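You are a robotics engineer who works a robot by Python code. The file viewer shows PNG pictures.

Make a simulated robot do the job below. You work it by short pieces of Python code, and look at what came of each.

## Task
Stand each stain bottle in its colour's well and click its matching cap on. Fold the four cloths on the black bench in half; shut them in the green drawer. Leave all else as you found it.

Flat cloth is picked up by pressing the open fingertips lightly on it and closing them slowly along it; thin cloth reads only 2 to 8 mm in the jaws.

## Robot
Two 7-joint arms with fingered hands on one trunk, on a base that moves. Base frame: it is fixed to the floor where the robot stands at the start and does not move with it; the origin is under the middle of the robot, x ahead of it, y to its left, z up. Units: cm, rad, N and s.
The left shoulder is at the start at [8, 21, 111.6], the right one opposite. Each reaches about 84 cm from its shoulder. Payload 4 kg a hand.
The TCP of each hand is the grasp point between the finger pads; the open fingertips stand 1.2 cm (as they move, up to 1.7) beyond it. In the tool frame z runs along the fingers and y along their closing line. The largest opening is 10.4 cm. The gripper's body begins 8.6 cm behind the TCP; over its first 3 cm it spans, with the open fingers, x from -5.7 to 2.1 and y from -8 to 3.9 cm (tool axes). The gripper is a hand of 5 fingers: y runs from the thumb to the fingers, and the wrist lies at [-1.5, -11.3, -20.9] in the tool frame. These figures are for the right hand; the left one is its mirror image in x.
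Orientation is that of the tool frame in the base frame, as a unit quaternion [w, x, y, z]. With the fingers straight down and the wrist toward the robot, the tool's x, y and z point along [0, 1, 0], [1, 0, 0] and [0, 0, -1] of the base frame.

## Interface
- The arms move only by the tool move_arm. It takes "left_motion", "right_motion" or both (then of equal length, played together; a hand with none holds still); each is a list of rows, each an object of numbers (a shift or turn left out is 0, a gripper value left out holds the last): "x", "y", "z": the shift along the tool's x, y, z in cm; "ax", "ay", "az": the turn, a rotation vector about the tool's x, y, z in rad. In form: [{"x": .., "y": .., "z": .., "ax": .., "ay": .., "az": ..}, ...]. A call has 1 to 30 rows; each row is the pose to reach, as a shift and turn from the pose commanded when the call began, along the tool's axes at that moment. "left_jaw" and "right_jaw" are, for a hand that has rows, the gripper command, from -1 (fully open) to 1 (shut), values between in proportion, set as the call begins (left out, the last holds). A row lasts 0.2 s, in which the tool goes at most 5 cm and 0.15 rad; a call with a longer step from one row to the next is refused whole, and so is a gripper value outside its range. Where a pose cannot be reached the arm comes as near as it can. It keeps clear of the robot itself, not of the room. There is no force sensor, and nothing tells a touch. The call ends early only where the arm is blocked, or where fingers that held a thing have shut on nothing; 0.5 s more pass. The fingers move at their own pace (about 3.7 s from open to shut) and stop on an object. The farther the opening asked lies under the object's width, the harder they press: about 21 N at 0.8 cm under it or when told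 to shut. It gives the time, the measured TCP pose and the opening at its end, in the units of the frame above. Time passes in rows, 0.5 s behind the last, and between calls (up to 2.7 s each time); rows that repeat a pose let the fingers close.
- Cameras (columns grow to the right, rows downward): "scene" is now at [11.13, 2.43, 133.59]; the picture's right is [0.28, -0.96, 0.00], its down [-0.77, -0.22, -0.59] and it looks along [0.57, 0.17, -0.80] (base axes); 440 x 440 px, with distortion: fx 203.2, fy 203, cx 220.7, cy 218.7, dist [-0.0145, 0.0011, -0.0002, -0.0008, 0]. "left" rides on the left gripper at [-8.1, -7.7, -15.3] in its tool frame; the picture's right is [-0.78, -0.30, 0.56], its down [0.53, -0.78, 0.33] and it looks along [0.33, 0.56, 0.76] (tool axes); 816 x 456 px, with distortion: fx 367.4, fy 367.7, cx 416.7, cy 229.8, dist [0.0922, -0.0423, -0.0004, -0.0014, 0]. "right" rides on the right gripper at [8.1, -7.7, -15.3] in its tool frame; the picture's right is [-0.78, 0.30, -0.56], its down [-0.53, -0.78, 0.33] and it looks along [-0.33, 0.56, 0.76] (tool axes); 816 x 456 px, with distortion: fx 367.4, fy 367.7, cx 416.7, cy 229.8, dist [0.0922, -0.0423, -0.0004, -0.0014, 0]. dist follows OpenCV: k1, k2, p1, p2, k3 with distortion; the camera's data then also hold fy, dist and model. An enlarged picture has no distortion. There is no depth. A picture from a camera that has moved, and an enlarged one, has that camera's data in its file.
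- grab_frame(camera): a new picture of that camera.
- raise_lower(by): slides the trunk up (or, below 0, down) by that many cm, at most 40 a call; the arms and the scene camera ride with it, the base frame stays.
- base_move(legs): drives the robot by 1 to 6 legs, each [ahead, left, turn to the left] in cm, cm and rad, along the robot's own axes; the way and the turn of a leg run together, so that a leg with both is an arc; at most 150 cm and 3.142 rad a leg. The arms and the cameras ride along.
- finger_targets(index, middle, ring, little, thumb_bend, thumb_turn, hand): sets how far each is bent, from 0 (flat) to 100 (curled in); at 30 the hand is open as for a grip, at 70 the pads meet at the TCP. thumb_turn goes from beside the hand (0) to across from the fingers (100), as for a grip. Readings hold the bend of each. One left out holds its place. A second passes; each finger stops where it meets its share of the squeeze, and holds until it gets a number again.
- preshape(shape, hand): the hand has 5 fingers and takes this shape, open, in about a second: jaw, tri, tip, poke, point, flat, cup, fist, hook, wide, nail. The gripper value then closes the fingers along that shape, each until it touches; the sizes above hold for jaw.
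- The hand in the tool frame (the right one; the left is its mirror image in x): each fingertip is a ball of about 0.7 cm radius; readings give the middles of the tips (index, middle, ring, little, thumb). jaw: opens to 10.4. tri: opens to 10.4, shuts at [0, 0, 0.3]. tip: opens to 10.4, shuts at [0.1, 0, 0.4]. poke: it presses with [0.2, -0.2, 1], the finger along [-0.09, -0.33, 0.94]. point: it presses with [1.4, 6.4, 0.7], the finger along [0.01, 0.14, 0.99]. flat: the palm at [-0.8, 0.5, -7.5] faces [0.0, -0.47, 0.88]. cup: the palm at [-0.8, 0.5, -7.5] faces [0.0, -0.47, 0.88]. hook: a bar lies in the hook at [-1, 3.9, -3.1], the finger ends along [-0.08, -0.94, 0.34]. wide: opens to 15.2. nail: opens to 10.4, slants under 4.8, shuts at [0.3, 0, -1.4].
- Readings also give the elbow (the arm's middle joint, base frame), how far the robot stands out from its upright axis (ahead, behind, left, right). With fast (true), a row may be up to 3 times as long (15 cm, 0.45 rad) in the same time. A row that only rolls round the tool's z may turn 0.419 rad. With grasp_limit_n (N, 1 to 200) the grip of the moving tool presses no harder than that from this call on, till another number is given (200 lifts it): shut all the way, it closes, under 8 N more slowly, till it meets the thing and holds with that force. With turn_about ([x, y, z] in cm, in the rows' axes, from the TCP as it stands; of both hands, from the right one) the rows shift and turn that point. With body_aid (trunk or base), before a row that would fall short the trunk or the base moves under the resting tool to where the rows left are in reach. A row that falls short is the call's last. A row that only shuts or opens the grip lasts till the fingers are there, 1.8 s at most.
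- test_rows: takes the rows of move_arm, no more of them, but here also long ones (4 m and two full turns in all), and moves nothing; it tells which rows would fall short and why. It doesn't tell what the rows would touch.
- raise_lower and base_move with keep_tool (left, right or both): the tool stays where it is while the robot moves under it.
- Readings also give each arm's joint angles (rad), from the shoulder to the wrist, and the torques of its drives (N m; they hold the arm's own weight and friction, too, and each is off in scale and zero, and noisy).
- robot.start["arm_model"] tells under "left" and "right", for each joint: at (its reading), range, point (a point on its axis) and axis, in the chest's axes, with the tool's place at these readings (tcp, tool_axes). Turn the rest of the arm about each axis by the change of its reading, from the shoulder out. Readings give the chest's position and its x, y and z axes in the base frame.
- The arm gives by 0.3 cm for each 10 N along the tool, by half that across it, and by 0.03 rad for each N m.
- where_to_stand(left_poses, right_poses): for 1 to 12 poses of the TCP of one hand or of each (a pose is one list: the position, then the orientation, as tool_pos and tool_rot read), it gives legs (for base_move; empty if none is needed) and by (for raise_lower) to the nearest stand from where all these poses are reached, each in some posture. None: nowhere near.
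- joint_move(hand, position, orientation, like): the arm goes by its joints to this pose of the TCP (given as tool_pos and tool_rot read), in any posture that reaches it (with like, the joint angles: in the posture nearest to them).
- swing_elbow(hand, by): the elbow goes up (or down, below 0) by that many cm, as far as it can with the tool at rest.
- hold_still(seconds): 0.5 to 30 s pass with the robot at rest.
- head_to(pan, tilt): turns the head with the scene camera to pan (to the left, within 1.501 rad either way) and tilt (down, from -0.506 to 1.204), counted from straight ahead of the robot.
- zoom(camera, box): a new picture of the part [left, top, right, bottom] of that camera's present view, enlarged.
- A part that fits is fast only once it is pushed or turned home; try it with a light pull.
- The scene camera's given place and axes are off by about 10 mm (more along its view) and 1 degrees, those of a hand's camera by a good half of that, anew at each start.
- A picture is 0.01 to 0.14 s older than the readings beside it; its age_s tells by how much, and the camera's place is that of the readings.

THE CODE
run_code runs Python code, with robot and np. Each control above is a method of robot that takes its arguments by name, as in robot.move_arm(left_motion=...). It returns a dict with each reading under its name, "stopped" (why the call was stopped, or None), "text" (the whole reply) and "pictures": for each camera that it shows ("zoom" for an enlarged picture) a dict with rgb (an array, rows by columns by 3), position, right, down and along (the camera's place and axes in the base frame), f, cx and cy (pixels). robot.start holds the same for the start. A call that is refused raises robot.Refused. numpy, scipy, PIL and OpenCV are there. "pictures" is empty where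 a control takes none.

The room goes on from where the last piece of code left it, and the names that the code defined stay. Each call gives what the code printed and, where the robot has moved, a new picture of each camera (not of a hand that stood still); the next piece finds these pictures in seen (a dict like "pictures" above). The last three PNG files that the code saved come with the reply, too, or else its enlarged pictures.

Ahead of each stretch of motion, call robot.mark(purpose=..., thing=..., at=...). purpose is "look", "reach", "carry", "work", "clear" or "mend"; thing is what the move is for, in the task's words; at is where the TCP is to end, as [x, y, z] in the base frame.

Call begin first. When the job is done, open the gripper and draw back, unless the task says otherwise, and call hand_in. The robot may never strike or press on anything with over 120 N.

Request:
begin()

```text
The code runs in /workdir/runs/start0.
t: 0.0
left_tool_pos: [34.9, 31.93, 86.79]
left_tool_rot: [-0.001, 0.708, 0.706, -0.001]
left_gripper_width: 10.37
left_shape: jaw
left_bend: [30.0, 30.0, 30.0, 30.0, 30.0, 97.0]
left_fingertips: [[-0.57, 5.73, 0.27], [1.15, 5.9, 0.34], [2.72, 6.0, 0.01], [4.36, 5.69, -2.01], [0.04, -5.85, 0.14]]
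left_joint angles: [1.635, 0.41, -1.07, 2.327, 0.663, -1.805, -0.093]
left_joint torques: [-0.05, 4.91, 1.45, 3.43, 0.1, 0.87, 0.03]
left_elbow: [5.5, 31.9, 83.7]
right_tool_pos: [42.35, -6.21, 85.26]
right_tool_rot: [-0.001, 0.708, 0.707, 0.001]
right_gripper_width: 10.37
right_shape: jaw
right_bend: [30.0, 30.0, 30.0, 30.0, 30.0, 97.0]
right_fingertips: [[0.58, 5.78, 0.32], [-1.1, 5.92, 0.39], [-2.8, 5.9, 0.02], [-4.3, 5.71, -1.88], [0.02, -5.93, 0.13]]
right_joint angles: [-1.211, 0.447, 0.805, 2.08, -0.529, -1.703, 0.096]
right_joint torques: [0.39, 6.52, -1.56, 3.43, -0.08, 0.94, 0.02]
right_elbow: [10.8, -9.6, 83.9]
trunk travel left (down, up): [-49.1, 34.9]
robot x, y, heading: [-0.42, 0.18, 0.0]
stands out: [50.0, 27.0, 39.0, 29.0]
chest position: [0.16, 0.11, 111.57]
chest axes: [[1.0, 0.0, -0.0015], [0.0, 1.0, -0.001], [0.0015, 0.001, 1.0]]
head pan, tilt: [0.283, 0.934]
at 0 s; pictures: scene, right, left
```

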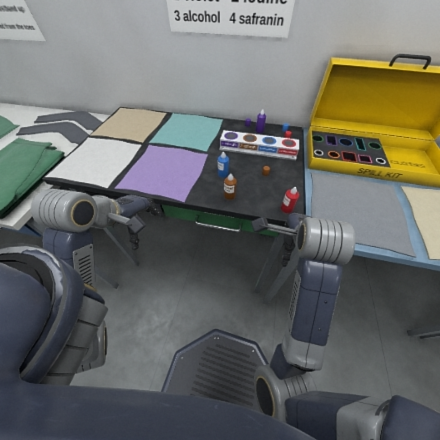

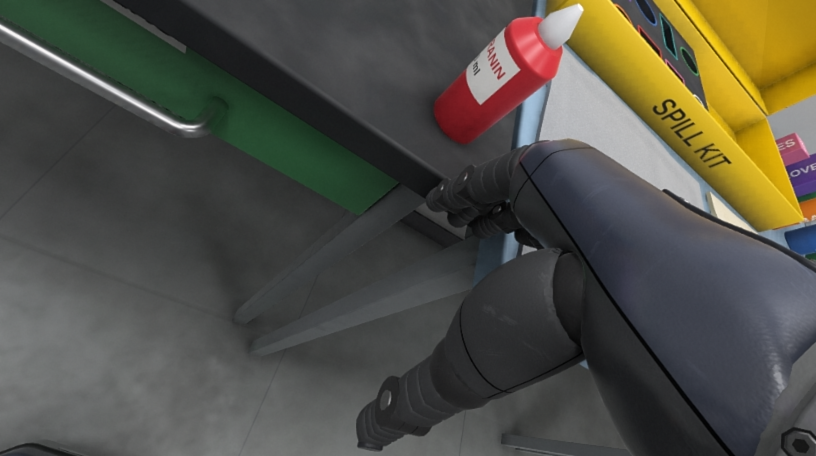

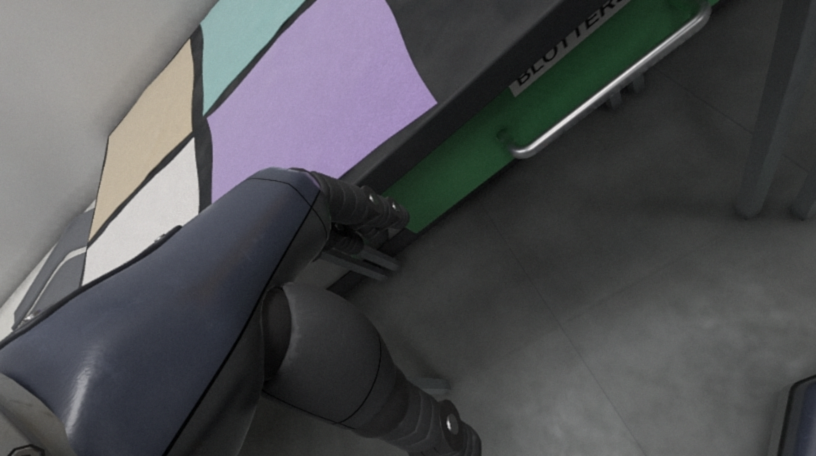

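```python
import numpy as np, cv2, json
from PIL import Image
print(robot.start.keys())
print({k:(v if k!='rgb' else v.shape) for k,v in robot.start['pictures']['scene'].items()})
print(json.dumps(robot.start['arm_model'],default=str))
z1=robot.zoom(camera='scene',box=[205,95,315,205])
z2=robot.zoom(camera='scene',box=[30,60,250,280])
z3=robot.zoom(camera='scene',box=[140,0,320,180])
print({k:(v if k!='rgb' else v.shape) for k,v in z1['pictures']['zoom'].items()})
```

```text
dict_keys(['stopped', 'text', 't', 'left_tool_pos', 'left_tool_rot', 'left_gripper_width', 'left_shape', 'left_bend', 'left_fingertips', 'left_joint angles', 'left_joint torques', 'left_elbow', 'right_tool_pos', 'right_tool_rot', 'right_gripper_width', 'right_shape', 'right_bend', 'right_fingertips', 'right_joint angles', 'right_joint torques', 'right_elbow', 'trunk travel left (down, up)', 'robot x, y, heading', 'stands out', 'chest position', 'chest axes', 'head pan, tilt', 'pictures', 'arm_model'])
{'position': array([ 11.13,   2.43, 133.59]), 'right': array([ 2.789e-01, -9.603e-01,  5.000e-04]), 'down': array([-0.7727, -0.2248, -0.5936]), 'along': array([ 0.5702,  0.1652, -0.8047]), 'f': 203.2, 'cx': 220.7, 'cy': 218.7, 'fy': 203.0, 'dist': array([-0.0145,  0.0011, -0.0002, -0.0008,  0.    ]), 'model': 'radial', 'age_s': 0.039, 'rgb': (440, 440, 3)}
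{"left": {"at": [1.63555, 0.41033, -1.06919, 2.32635, 0.66392, -1.80502, -0.0925], "range": [[-1.8675, 1.8675], [-1.15192, 2.16421], [-2.56563, 2.56563], [0.03491, 2.56563], [-2.86234, 2.86234], [-2.00713, 2.00713], [-3.00197, 3.00197]], "point": [[7.83, 20.88, 7.04], [7.84, 20.89, 0.04], [7.62, 24.48, -8.21], [5.41, 31.87, -27.85], [10.36, 31.45, -19.39], [23.27, 33.24, -3.69], [27.49, 33.25, -9.28]], "axis": [[-0.0015, -0.001, 1.0], [0.9979, 0.0647, 0.0015], [0.0245, -0.3989, 0.9167], [0.5323, -0.7709, -0.3497], [-0.6327, -0.0878, -0.7694], [0.0727, -0.9959, 0.0539], [-0.6031, -0.0008, 0.7976]], "slides": [false, false, false, false, false, false, false], "tcp": [34.65, 31.77, -24.6], "tool_axes": [[0.001, 1.0, 0.0018], [1.0, -0.001, 0.0016], [0.0016, 0.0018, -1.0]]}, "right": {"at": [-1.21108, 0.44593, 0.80529, 2.08043, -0.52936, -1.70379, 0.09599], "range": [[-1.8675, 1.8675], [-1.15192, 2.16421], [-2.56563, 2.56563], [0.03491, 2.56563], [-2.86234, 2.86234], [-2.00713, 2.00713], [-3.00197, 3.00197]], "point": [[7.83, -21.12, 7.0], [7.84, -21.11, 0.0], [9.22, -17.47, -8.11], [10.64, -9.63, -27.65], [16.28, -9.78, -19.63], [30.68, -7.92, -5.3], [34.91, -7.91, -10.88]], "axis": [[0.0015, 0.001, -1.0], [0.936, -0.3521, 0.001], [0.1532, 0.4046, -0.9016], [0.42, -0.8525, -0.3112], [0.7061, 0.0915, 0.7022], [0.0746, -0.9957, 0.0548], [0.6043, 0.0014, -0.7967]], "slides": [false, false, false, false, false, false, false], "tcp": [42.1, -6.37, -26.18], "tool_axes": [[0.0018, 1.0, 0.0032], [1.0, -0.0018, 0.0031], [0.0031, 0.0032, -1.0]]}}
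{'position': array([ 11.13,   2.43, 133.59]), 'right': array([ 2.789e-01, -9.603e-01,  5.000e-04]), 'down': array([-0.7727, -0.2248, -0.5936]), 'along': array([ 0.5702,  0.1652, -0.8047]), 'f': 803.6, 'cx': 62.6, 'cy': 494.0, 'age_s': 0.039, 'rgb': (440, 440, 3)}
at 0 s; pictures: 002_zoom.png, 003_zoom.png, 004_zoom.png
```

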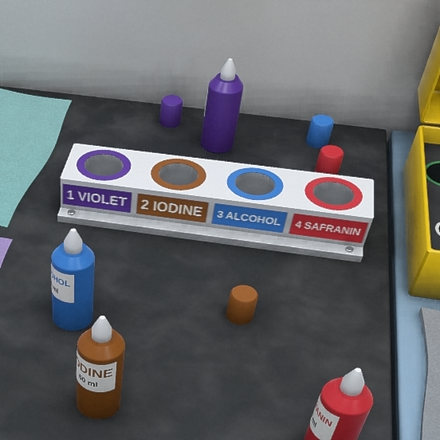

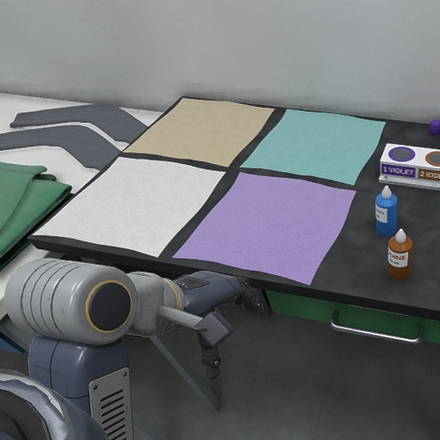

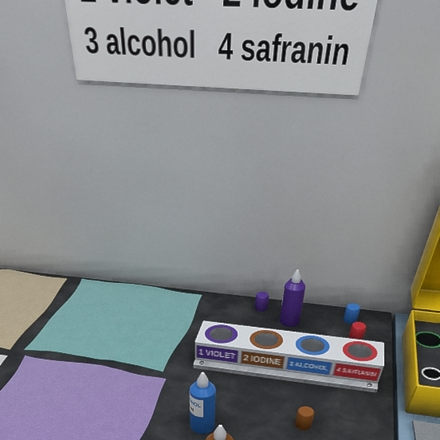

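```python
from scipy.spatial.transform import Rotation as Rot
from scipy.optimize import least_squares
np.set_printoptions(precision=2,suppress=True,linewidth=150)
def ray(p,u,v):
    fx=p['f']; fy=p.get('fy',fx)
    if 'dist' in p and p['dist'] is not None:
        K=np.array([[fx,0,p['cx']],[0,fy,p['cy']],[0,0,1]],float)
        xy=cv2.undistortPointsIter(np.array([[[u,v]]],float),K,np.array(p['dist'],float),None,None,(cv2.TERM_CRITERIA_COUNT|cv2.TERM_CRITERIA_EPS,50,1e-9))[0,0]
    else: xy=np.array([(u-p['cx'])/fx,(v-p['cy'])/fy])
    d=xy[0]*np.array(p['right'])+xy[1]*np.array(p['down'])+np.array(p['along'])
    return np.array(p['position'],float),d/np.linalg.norm(d)
def proj(p,P):
    P=np.atleast_2d(np.array(P,float))-np.array(p['position'])
    X=P@np.array(p['right']);Y=P@np.array(p['down']);Z=P@np.array(p['along'])
    x=X/Z;y=Y/Z
    if 'dist' in p and p['dist'] is not None:
        k1,k2,p1,p2,k3=p['dist']; r2=x*x+y*y; s=1+k1*r2+k2*r2*r2+k3*r2**3
        x,y=x*s+2*p1*x*y+p2*(r2+2*x*x), y*s+p1*(r2+2*y*y)+2*p2*x*y
    o=np.stack([p['f']*x+p['cx'],p.get('fy',p['f'])*y+p['cy']],1)
    return o[0] if len(o)==1 else o
def onz(p,u,v,z):
    o,d=ray(p,u,v); return o+d*(z-o[2])/d[2]
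def tri(*obs):
    A=np.zeros((3,3));b=np.zeros(3);rs=[]
    for p,u,v in obs:
        o,d=ray(p,u,v);M=np.eye(3)-np.outer(d,d);A+=M;b+=M@o;rs.append((o,M))
    P=np.linalg.solve(A,b)
    return P,np.array([np.linalg.norm(M@(P-o)) for o,M in rs])
def zoom(cam,box): return robot.zoom(camera=cam,box=[int(b) for b in box])['pictures']['zoom']
S0=robot.start['pictures']
for k in S0: print(k,S0[k]['position'])
ZS1=z1['pictures']['zoom'];ZS2=z2['pictures']['zoom']
za=zoom('scene',[240,160,314,234])
zb=zoom('scene',[150,170,290,260])
zc=zoom('right',[400,0,640,160])
for z in (za,zb,zc): print(z['rgb'].shape)
```

```text
scene [ 11.13   2.43 133.59]
right [ 34.66   1.85 100.56]
left [ 27.35  23.78 102.16]
(440, 440, 3)
(440, 440, 3)
(453, 816, 3)
at 0 s; pictures: 005_zoom.png, 006_zoom.png, 007_zoom.png
```

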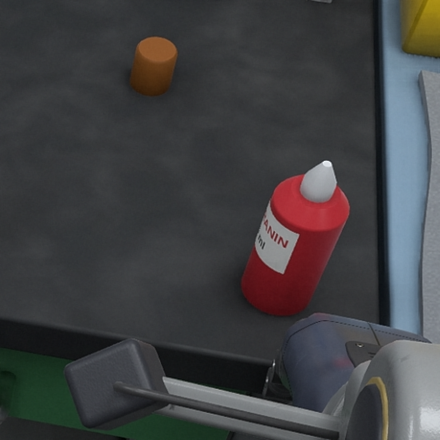

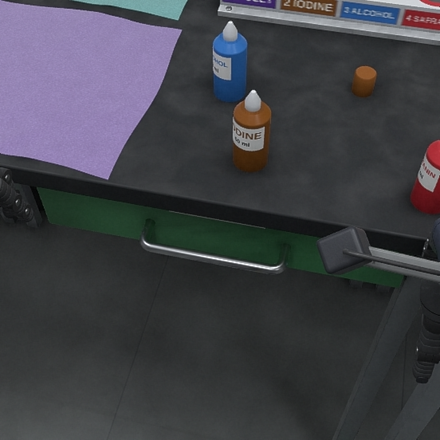

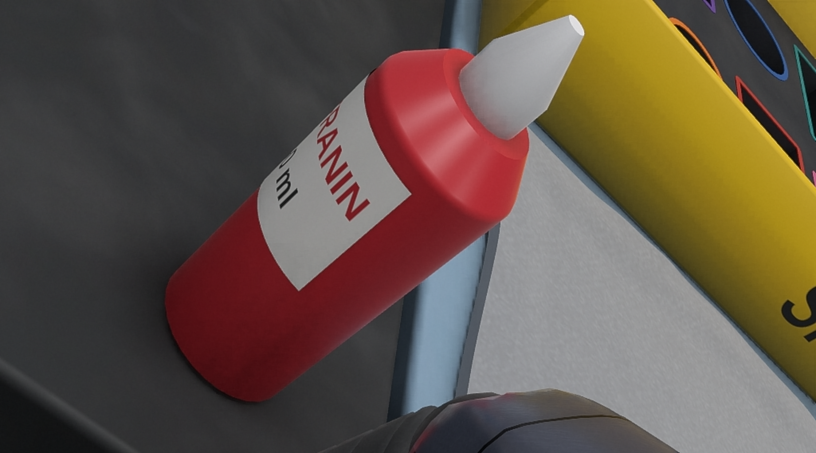

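```python
print('red tip',tri((za,327,164),(zc,576,26)))
print('label top right',tri((za,298,236),(zc,411,194)))
print('label bot right',tri((za,283,274),(zc,299,290)))
L=S0['left'];R=S0['right'];S=S0['scene']
print('purple near right',tri((ZS2,309,284),(L,437,102)))
print('purple near right',tri((zb,109,179),(L,437,102)))
print('purple far left',tri((ZS2,240,173),(L,207,117)))
print('teal near left',tri((ZS2,241,166),(L,204,114)))
print('white far right',tri((ZS2,225,171),(L,194,137)))
print('tan near right',tri((ZS2,229,166),(L,192,131)))
print('tan far right',tri((ZS2,275,109),(L,190,40)))
print('tan far left',tri((ZS2,183,98),(L,108,137)))
print('tan near left',tri((ZS2,123,151),(L,88,241)))
print('handle L',tri((zb,144,243),(L,521,153)))
print('handle R',tri((zb,280,269),(L,706,15),(R,195,130)))
print('drawer bot R',tri((zb,402,288),(R,360,214)))
print('drawer bot L',tri((zb,48,221),(L,416,233)))
zd=zoom('left',[360,0,760,250]);ze=zoom('left',[60,0,300,300]);zf=zoom('right',[0,0,480,270])
```

```text
red tip (array([55.01, -5.31, 94.44]), array([0.75, 0.75]))
label top right (array([53.39, -5.08, 91.21]), array([0.72, 0.72]))
label bot right (array([54.07, -5.28, 87.74]), array([0.7, 0.7]))
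purple near right (array([51.2 , 26.96, 81.97]), array([0.06, 0.06]))
purple near right (array([51.51, 26.94, 81.6 ]), array([0.17, 0.17]))
purple far left (array([73.22, 51.95, 84.82]), array([0.92, 0.92]))
teal near left (array([76.52, 53.79, 84.08]), array([1., 1.]))
white far right (array([73.59, 55.86, 84.25]), array([0.94, 0.94]))
tan near right (array([75.52, 56.26, 84.16]), array([1.14, 1.14]))
tan far right (array([102.07,  58.03,  83.79]), array([1.15, 1.15]))
tan far left (array([96.69, 80.65, 85.5 ]), array([1.34, 1.34]))
tan near left (array([70.6 , 77.7 , 86.26]), array([1.16, 1.16]))
handle L (array([51.62, 24.08, 69.89]), array([0.27, 0.27]))
handle R (array([49.84,  7.92, 73.96]), array([0.98, 0.72, 0.91]))
drawer bot R (array([ 68.7 , -10.08,  48.45]), array([0.09, 0.09]))
drawer bot L (array([60.54, 44.45, 55.98]), array([0.08, 0.08]))
at 0 s; pictures: 008_zoom.png, 009_zoom.png, 010_zoom.png
```

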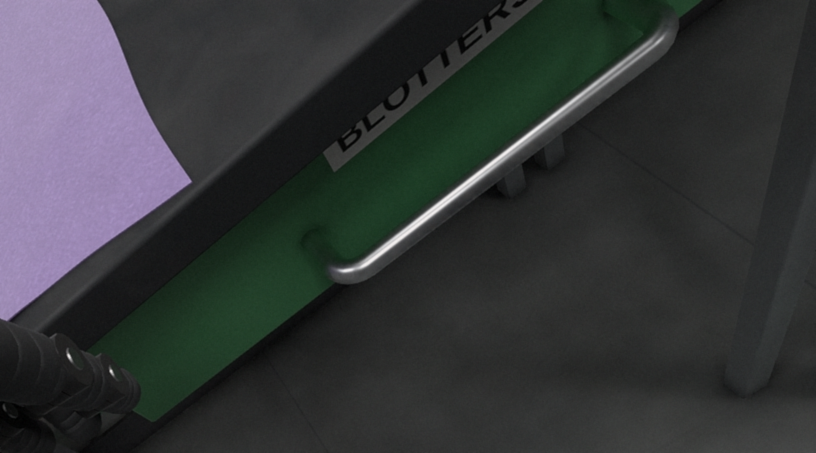

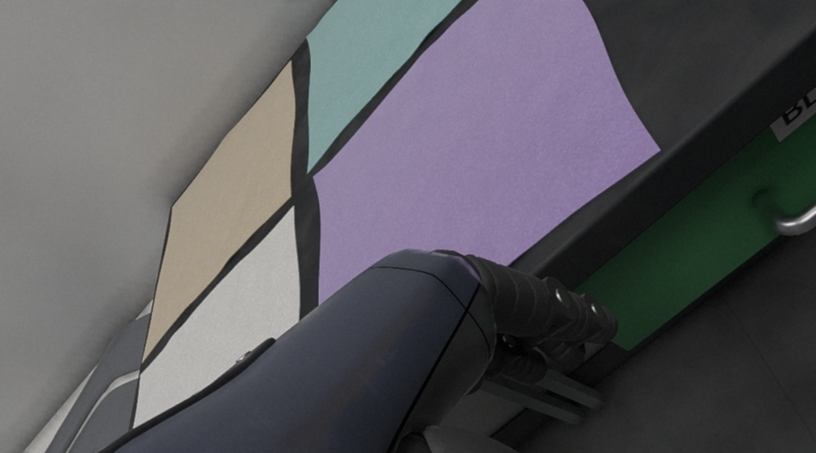

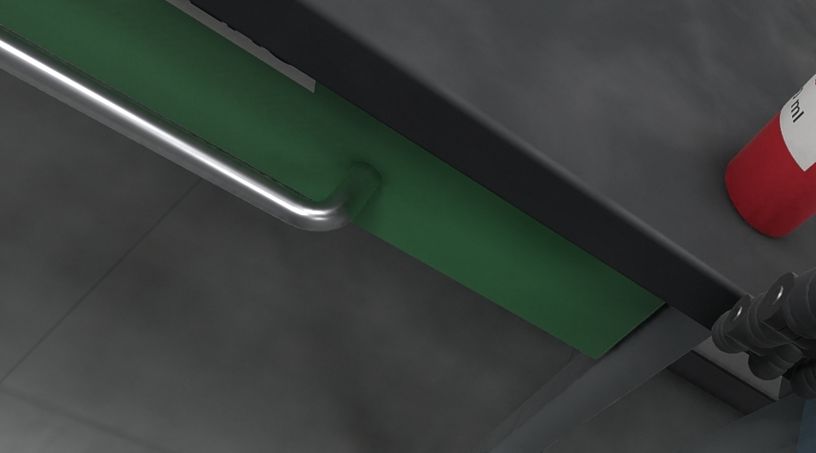

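```python
import time, os
print(os.cpu_count())
t0=time.time()
def hires(cam,box,k=4):
    """mosaic of zooms, undistorted pinhole picture magnified k times"""
    W,H=(440,440) if cam=='scene' else (816,456)
    tw,th=W/k,H/k
    l,t,r,b=box
    nx=max(1,int(np.ceil((r-l)/(tw*0.9))));ny=max(1,int(np.ceil((b-t)/(th*0.9))))
    tiles=[]
    for j in range(ny):
        for i in range(nx):
            x0=l+(r-l-tw)*(i/(nx-1) if nx>1 else .5);y0=t+(b-t-th)*(j/(ny-1) if ny>1 else .5)
            x0=min(max(x0,0),W-tw);y0=min(max(y0,0),H-th)
            tiles.append(zoom(cam,[round(x0),round(y0),round(x0+tw),round(y0+th)]))
    f=float(np.median([z['f'] for z in tiles]))
    xs=[];ys=[]
    for z in tiles:
        h,w=z['rgb'].shape[:2]
        xs+= [(0-z['cx'])/z['f'],(w-1-z['cx'])/z['f']];ys+=[(0-z['cy'])/z['f'],(h-1-z['cy'])/z['f']]
    cx=-min(xs)*f;cy=-min(ys)*f
    w=int((max(xs)-min(xs))*f)+1;h=int((max(ys)-min(ys))*f)+1
    acc=np.zeros((h,w,3),np.float32);wt=np.zeros((h,w),np.float32)
    for z in tiles:
        s=f/z['f'];M=np.array([[s,0,cx-s*z['cx']],[0,s,cy-s*z['cy']]])
        hh,ww=z['rgb'].shape[:2]
        m=np.minimum.outer(np.minimum(np.arange(hh)+1,hh-np.arange(hh)),np.minimum(np.arange(ww)+1,ww-np.arange(ww))).astype(np.float32)
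        a=cv2.warpAffine(z['rgb'].astype(np.float32),M,(w,h),flags=cv2.INTER_LINEAR,borderMode=cv2.BORDER_REPLICATE);mm=cv2.warpAffine(m,M,(w,h))
        acc+=a*mm[...,None];wt+=mm
    img=(acc/np.maximum(wt,1e-6)[...,None]).clip(0,255).astype(np.uint8)
    z=tiles[0]
    return dict(rgb=img,position=z['position'],right=z['right'],down=z['down'],along=z['along'],f=f,cx=cx,cy=cy,cam=cam)
def save(img,name): Image.fromarray(img if isinstance(img,np.ndarray) else img['rgb']).save(name)
HS0=hires('scene',[0,0,440,270],4)
print(time.time()-t0,HS0['rgb'].shape)
save(HS0,'hs0.png')
```

```text
2
8.512965440750122 (1082, 1758, 3)
at 0 s; pictures: hs0.png
```

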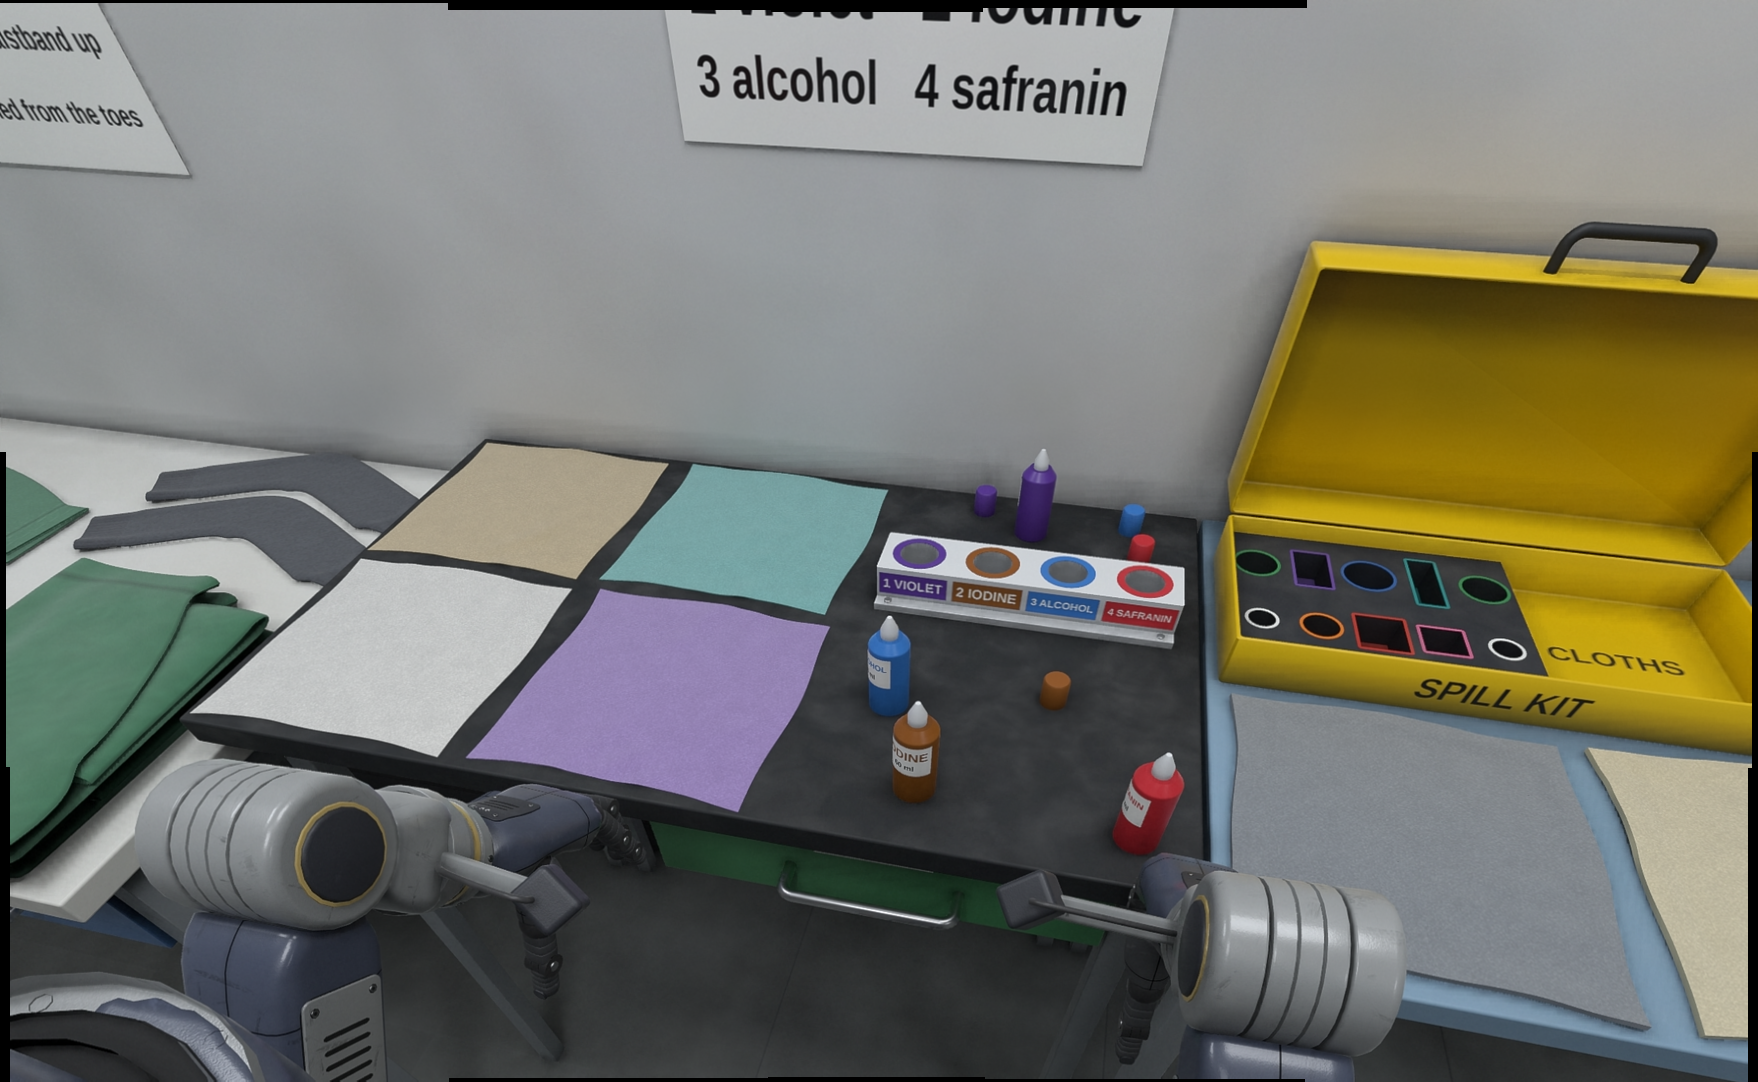

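```python
HL0=hires('left',[0,0,816,456],2); HR0=hires('right',[0,0,816,456],2)
save(HL0,'hl0.png');save(HR0,'hr0.png')
AM=robot.start['arm_model']
def fk(hand,q):
    m=AM[hand];Rm=np.eye(3);t=np.zeros(3);pts=[]
    for i in range(7):
        p=Rm@np.array(m['point'][i])+t;a=Rm@np.array(m['axis'][i]);a/=np.linalg.norm(a)
        pts.append(p)
        Ri=Rot.from_rotvec(a*(q[i]-m['at'][i])).as_matrix()
        Rm=Ri@Rm;t=Ri@(t-p)+p
    return Rm@np.array(m['tcp'])+t, Rm@np.array(m['tool_axes']).T, np.array(pts)
def Q2R(q): return Rot.from_quat([q[1],q[2],q[3],q[0]]).as_matrix()
def R2Q(Rm):
    q=Rot.from_matrix(Rm).as_quat();return [q[3],q[0],q[1],q[2]]
RD=np.array([[0,1,0],[1,0,0],[0,0,-1.]]).T
def Rz(a):return Rot.from_rotvec([0,0,a]).as_matrix()
def Ry(a):return Rot.from_rotvec([0,a,0]).as_matrix()
def Rx(a):return Rot.from_rotvec([a,0,0]).as_matrix()
def ik(hand,P,Rm,chest,q0=None,hd=0.):
    m=AM[hand];q0=np.array(m['at'] if q0 is None else q0);rg=np.array(m['range'])
    Pc=Rz(-hd)@(np.array(P)-chest);Rc=Rz(-hd)@Rm
    def f(q):
        p,r,_=fk(hand,q)
        return np.r_[p-Pc,30*Rot.from_matrix(r@Rc.T).as_rotvec(),0.05*(q-q0)]
    s=least_squares(f,np.clip(q0,rg[:,0]+.031,rg[:,1]-.031),bounds=(rg[:,0]+.03,rg[:,1]-.03))
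    p,r,pts=fk(hand,s.x)
    return s.x,np.linalg.norm(s.fun[:6]),(Rz(hd)@pts.T).T+chest
ZB=83.
for n,(u,v,z) in dict(violet=(1043,452,11.5),blue=(890,619,11.5),iod=(918,704,11.5),red=(1167,756,11.5),cv=(986,491,3),cb=(1133,510,3),cr=(1142,541,3),ci=(1056,680,3),w1=(919,553,4),w2=(993,563,4),w3=(1068,572,4),w4=(1145,581,4),
   FL=(183,718,0),BL=(486,440,0),BR=(1200,519,0),p1=(467,756,0),p2=(738,810,0),p3=(829,627,0),p4=(601,590,0),wh1=(190,712,0),wh2=(437,755,0),wh3=(571,589,0),wh4=(360,558,0),t1=(601,578,0),t2=(825,614,0),t3=(887,490,0),t4=(692,464,0),
   lid=(1312,243,25)).items():
    print(n,onz(HS0,u,v,ZB+z))
for z in (15,25,30):print('base front',onz(S,215,329,z))
```

```text
violet [95.26  9.41 94.5 ]
blue [64.01 16.85 94.5 ]
iod [54.74 12.1  94.5 ]
red [54.4  -5.84 94.5 ]
cv [102.31  15.84  86.  ]
cb [102.86  -1.12  86.  ]
cr [96.64 -2.68 86.  ]
ci [70.94  2.85 86.  ]
w1 [85.95 19.77 87.  ]
w2 [86.31 11.92 87.  ]
w3 [86.86  4.21 87.  ]
w4 [87.46 -3.52 87.  ]
FL [46.49 80.47 83.  ]
BL [102.33  84.01  83.  ]
BR [108.82  -9.25  83.  ]
p1 [49.56 52.1  83.  ]
p2 [50.37 26.29 83.  ]
p3 [76.48 26.81 83.  ]
p4 [75.74 52.7  83.  ]
wh1 [47.34 80.48 83.  ]
wh2 [48.91 54.76 83.  ]
wh3 [74.99 55.92 83.  ]
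wh4 [73.65 81.9  83.  ]
t1 [77.77 53.78 83.  ]
t2 [78.47 27.92 83.  ]
t3 [104.83  28.6   83.  ]
t4 [104.07  54.68  83.  ]
lid [116.1  -11.73 108.  ]
base front [25.91  9.71 15.  ]
base front [24.66  9.1  25.  ]
base front [24.04  8.79 30.  ]
at 0 s; pictures: hl0.png, hr0.png
```

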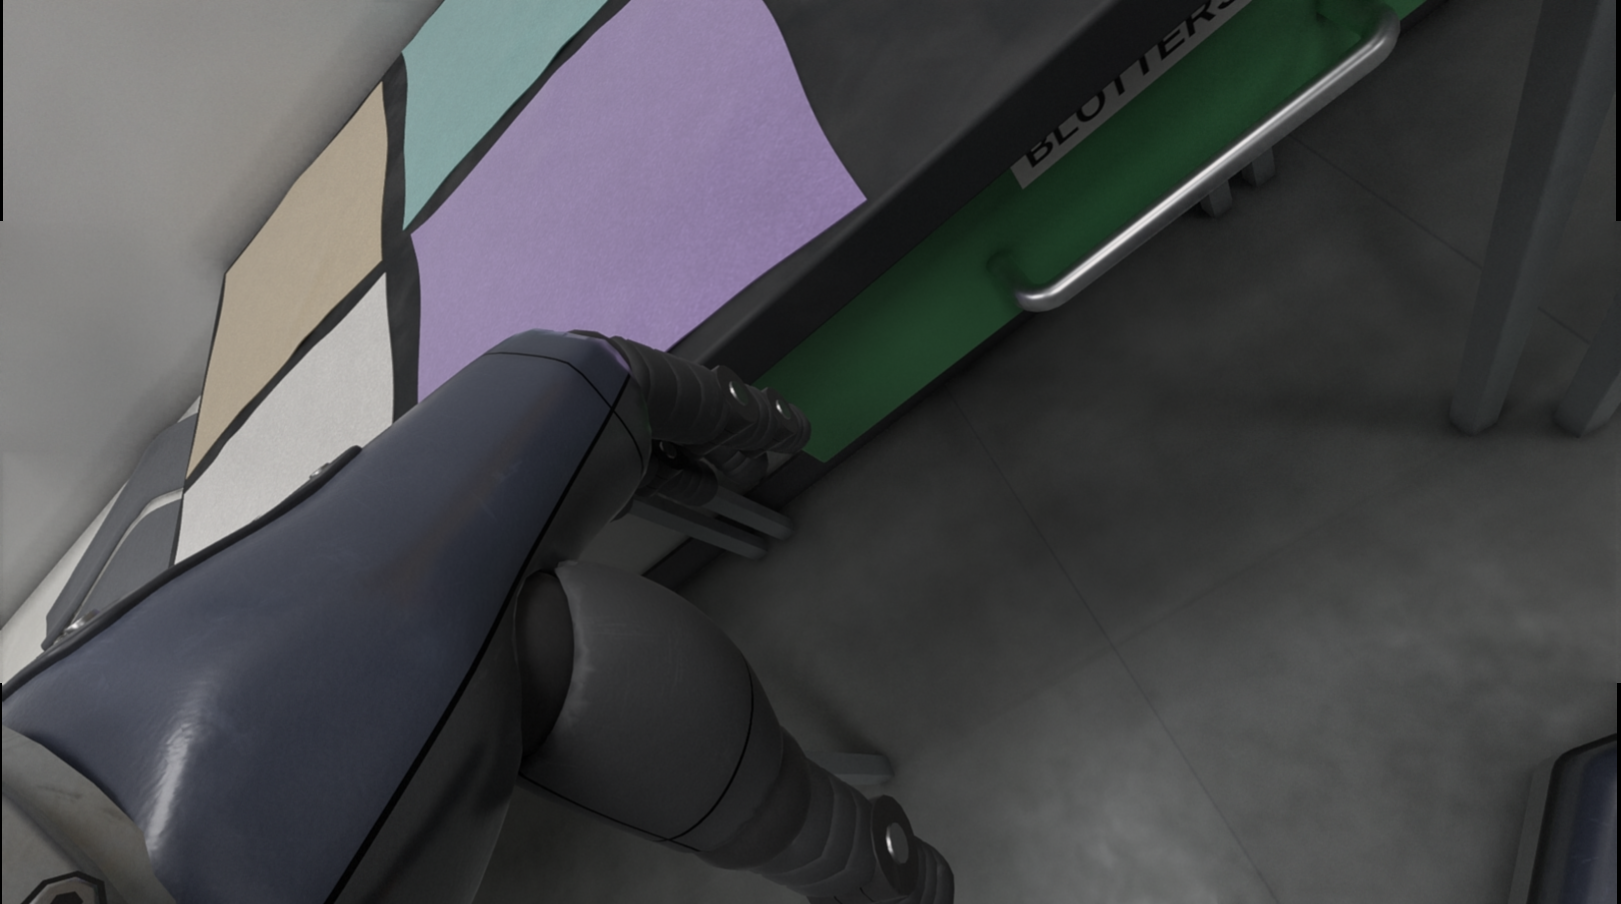

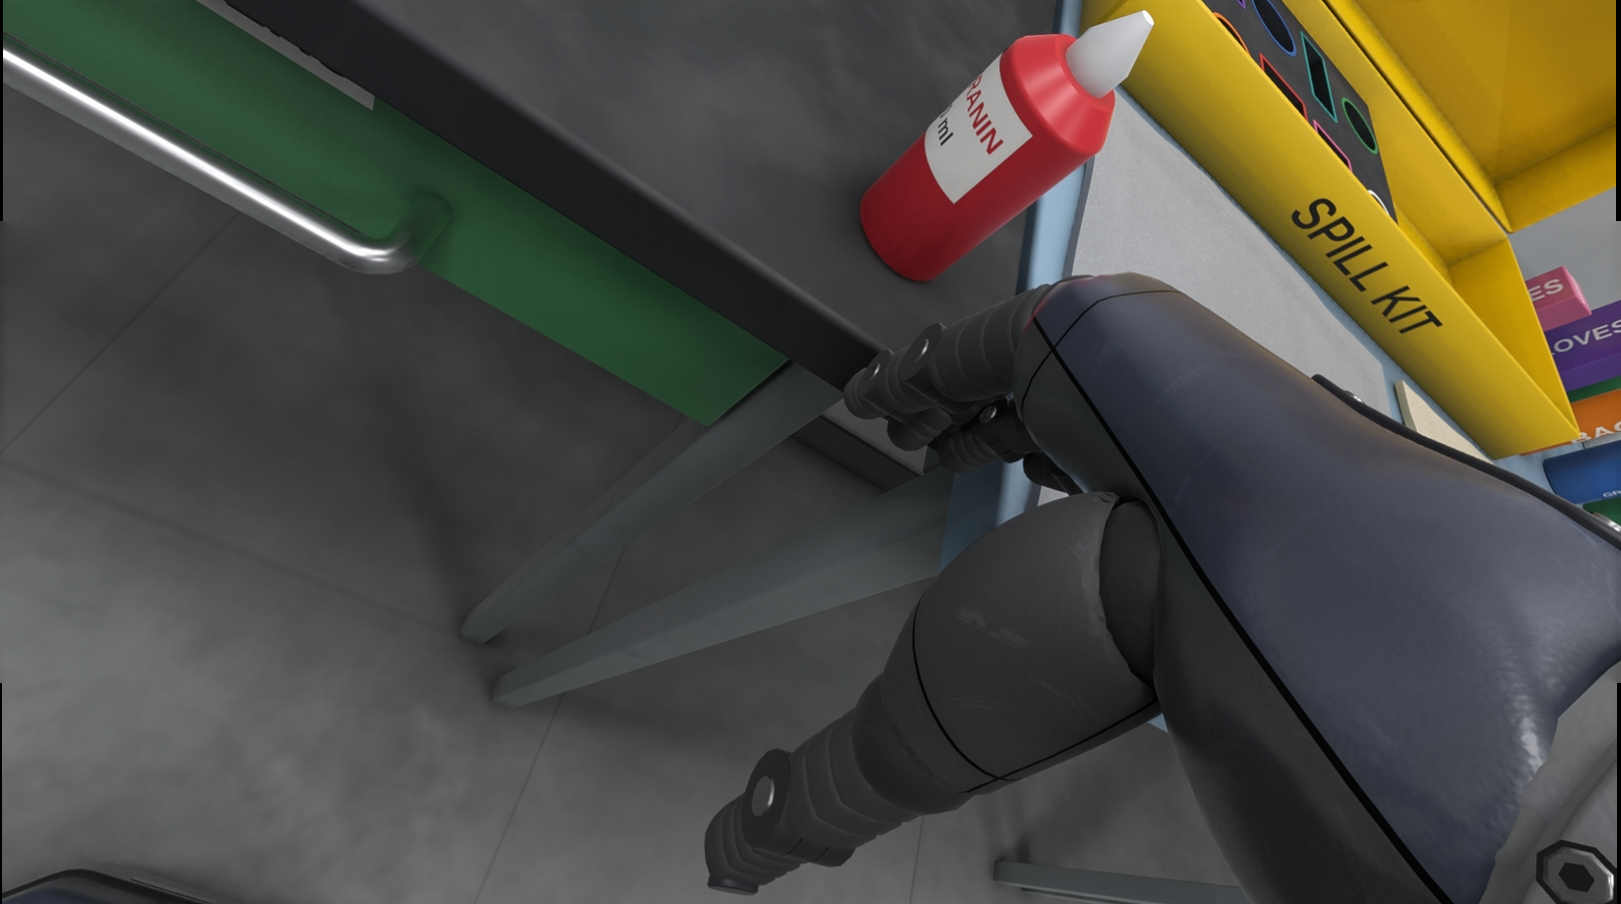

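```python
print('legs',onz(HR0,475,635,0),onz(HR0,500,698,0),onz(HL0,1475,420,0),onz(HL0,1575,420,0),onz(HL0,1212,205,0),onz(HL0,1258,175,0),onz(HL0,785,528,0),onz(HL0,758,548,0),onz(HL0,885,768,0),onz(HS0,552,1050,0))
tg=dict(red=(54.5,-5.5,90),iod=(55,12,90),blue=(64,17,90),vio=(95,9,90),cv=(102,16,85),cb=(103,-1,85),w1=(86,20,97),w4=(87,-3.5,97),hi=(56,12,102))
for ch in ([12,10,131.6],[20,18,131.6],[28,26,128],[30,26,131.6]):
    print(ch)
    for n,P in tg.items():
        q,e,pts=ik('right',P,RD,np.array(ch));print('  ',n,round(e,1),q,'elbow',pts[3])
```

```text
legs [55.66 -7.04  0.  ] [ 50.46 -13.37   0.  ] [54.99 -6.34  0.  ] [ 50.31 -12.73   0.  ] [99.13 -2.74  0.  ] [98.93 -9.5   0.  ] [93.4  81.07  0.  ] [93.02 87.65  0.  ] [49.58 77.49  0.  ] [51.77 75.83  0.  ]
[12, 10, 131.6]
   red 0.0 [-1.06 -0.15  0.79  1.91 -0.08 -1.18  0.31] elbow [ 15.7  -15.59 102.16]
   iod 0.0 [-1.38  0.24  0.77  1.63 -0.53 -1.26  0.6 ] elbow [ 19.57  -5.21 102.12]
   blue 0.0 [-1.12  0.6   0.74  1.21 -0.68 -1.09  0.5 ] elbow [ 25.47   3.61 105.99]
   vio 8.7 [-0.3   1.21  0.56  0.06 -0.84 -0.53  0.45] elbow [ 45.78  -2.   119.41]
   cv 17.9 [-0.36  1.17  0.82  0.06 -1.2  -0.41  0.61] elbow [ 44.61  -0.09 118.6 ]
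   cb 15.4 [-0.14  1.15  0.53  0.06 -0.68 -0.39  0.23] elbow [ 46.19  -6.43 117.89]
   w1 3.4 [-0.51  1.31  0.5   0.06 -0.89 -0.76  0.68] elbow [ 44.32   3.62 122.23]
   w4 0.0 [-0.25  1.16  0.69  0.43 -0.61 -0.86 -0.03] elbow [ 45.63  -3.24 118.29]
   hi 0.0 [-1.29  0.51  0.73  1.81 -0.64 -1.55  0.32] elbow [ 22.26   2.09 104.69]
[20, 18, 131.6]
   red 0.0 [-0.74 -0.57  0.62  2.11  0.16 -1.    0.26] elbow [ 14.15 -13.99 107.14]
   iod 0.0 [-1.25 -0.23  0.45  1.99 -0.37 -1.34  0.84] elbow [ 24.33 -11.07 102.82]
   blue 0.0 [-1.34  0.2   0.8   1.67 -0.46 -1.24  0.53] elbow [ 27.53   1.65 101.91]
   vio 0.5 [-0.21  1.19  0.59  0.06 -0.75 -0.61  0.28] elbow [ 54.29   3.58 118.96]
   cv 9.3 [-0.29  1.13  0.58  0.06 -0.87 -0.46  0.48] elbow [ 52.93   5.48 117.42]
   cb 8.1 [-0.03  1.13  0.58  0.06 -0.58 -0.44  0.01] elbow [ 54.24  -1.15 117.33]
   w1 0.0 [-0.69  0.97  0.66  0.83 -0.69 -1.04  0.25] elbow [ 45.43  13.06 113.34]
   w4 0.0 [-0.35  0.88  0.8   1.06 -0.37 -1.12 -0.37] elbow [ 48.33   5.79 111.48]
   hi 0.0 [-1.38  0.11  0.73  2.21 -0.44 -1.72  0.44] elbow [ 26.9   -1.12 101.61]
[28, 26, 128]
   red 0.0 [-0.32 -0.82  0.75  2.26  0.69 -0.97 -0.28] elbow [ 13.78  -1.06 108.46]
   iod 0.0 [-0.98 -0.68  0.19  2.34 -0.38 -1.25  0.9 ] elbow [ 24.17 -11.85 105.92]
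   blue 0.0 [-1.19 -0.23  0.54  2.11 -0.28 -1.4   0.67] elbow [31.73 -2.63 99.18]
   vio 0.0 [-0.42  0.84  0.79  0.99 -0.41 -1.02 -0.26] elbow [ 54.8   14.99 106.96]
   cv 0.0 [-0.19  1.16  0.59  0.06 -0.75 -0.59  0.26] elbow [ 62.05  11.16 114.66]
   cb 0.6 [ 0.11  1.17  0.74  0.06 -0.56 -0.58 -0.26] elbow [ 62.89   3.34 114.95]
   w1 0.0 [-0.83  0.73  0.77  1.45 -0.52 -1.32 -0.01] elbow [ 47.65  19.88 104.76]
   w4 0.0 [-0.31  0.77  0.87  1.45 -0.23 -1.41 -0.6 ] elbow [ 54.44  12.39 105.6 ]
   hi 2.2 [-1.73 -0.22  1.07  2.54 -0.23 -1.95  0.58] elbow [35.31 -2.86 98.95]
[30, 26, 131.6]
   red 0.0 [-0.52 -1.05  0.64  2.17  0.6  -0.63 -0.04] elbow [ 13.94  -7.32 118.04]
   iod 0.0 [-0.97 -0.76  0.08  2.25 -0.5  -1.13  1.06] elbow [ 25.24 -13.28 111.22]
   blue 0.0 [-1.15 -0.34  0.4   2.06 -0.33 -1.29  0.82] elbow [ 32.37  -5.58 103.95]
   vio 0.0 [-0.46  0.75  0.82  1.03 -0.36 -0.96 -0.26] elbow [ 54.58  14.86 108.7 ]
   cv 0.0 [-0.23  1.06  0.63  0.16 -0.73 -0.55  0.23] elbow [ 62.27  11.86 115.51]
   cb 0.2 [ 0.11  1.1   0.76  0.06 -0.55 -0.52 -0.3 ] elbow [ 63.98   3.36 116.82]
   w1 0.0 [-0.9   0.62  0.81  1.48 -0.48 -1.26  0.03] elbow [ 46.87  18.59 106.4 ]
   w4 0.0 [-0.35  0.66  0.92  1.49 -0.16 -1.35 -0.62] elbow [ 53.64  12.42 107.15]
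   hi 1.6 [-1.84  1.6   2.38  2.54 -0.2  -0.78 -1.26] elbow [ 28.62  33.42 133.84]
at 0 s; pictures: none, as the robot has not moved
```

```python
ST={}
def upd(r):
    global LAST
    LAST=r
    for k,v in r.items():
        if k not in('pictures','text'): ST[k]=v
    return r
upd(robot.start)
def brief(r,hands=('right',)):
    print('t',r['t'],'stopped',r['stopped'],'base',r.get('robot x, y, heading'),'chest',r.get('chest position'))
    for h in hands:
        if h+'_tool_pos' in r: print(h,r[h+'_tool_pos'],r[h+'_tool_rot'],'w',r[h+'_gripper_width'],'bend',r[h+'_bend'],'\n  tips',r[h+'_fingertips'],'\n  q',r[h+'_joint angles'],'elbow',r[h+'_elbow'],'tau',r[h+'_joint torques'])
robot.mark(purpose='reach',thing='iodine bottle',at=[42.4,-6.2,105.3])
r=upd(robot.raise_lower(by=20));brief(r,('left','right'))
HS1=hires('scene',[0,0,440,270],4);HL1=hires('left',[0,0,816,456],2); HR1=hires('right',[0,0,816,456],2)
save(HS1,'hs1.png');save(HL1,'hl1.png');save(HR1,'hr1.png')
```

```text
t 3.0 stopped None base [-0.42, 0.18, 0.0] chest [0.21, 0.14, 131.6]
left [34.92, 31.99, 106.77] [0.0, 0.707, 0.707, -0.001] w 10.37 bend [30.0, 30.0, 30.0, 30.0, 30.0, 97.0] 
  tips [[-0.57, 5.73, 0.27], [1.15, 5.9, 0.34], [2.72, 6.0, 0.01], [4.36, 5.69, -2.01], [0.04, -5.85, 0.14]] 
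  q [1.637, 0.408, -1.07, 2.325, 0.663, -1.805, -0.094] elbow [5.5, 31.9, 103.7] tau [-0.49, 5.41, 1.7, 3.61, 0.19, 0.78, 0.07]
right [42.37, -6.21, 105.18] [-0.001, 0.708, 0.707, -0.001] w 10.37 bend [30.0, 30.0, 30.0, 30.0, 30.0, 97.0] 
  tips [[0.58, 5.78, 0.32], [-1.1, 5.92, 0.39], [-2.8, 5.9, 0.02], [-4.3, 5.71, -1.88], [0.02, -5.93, 0.13]] 
  q [-1.213, 0.443, 0.808, 2.08, -0.529, -1.702, 0.098] elbow [10.7, -9.6, 103.9] tau [0.67, 7.15, -1.74, 3.55, -0.15, 0.83, -0.03]
at 3 s; pictures: scene, right, left, hs1.png, hl1.png, hr1.png
```

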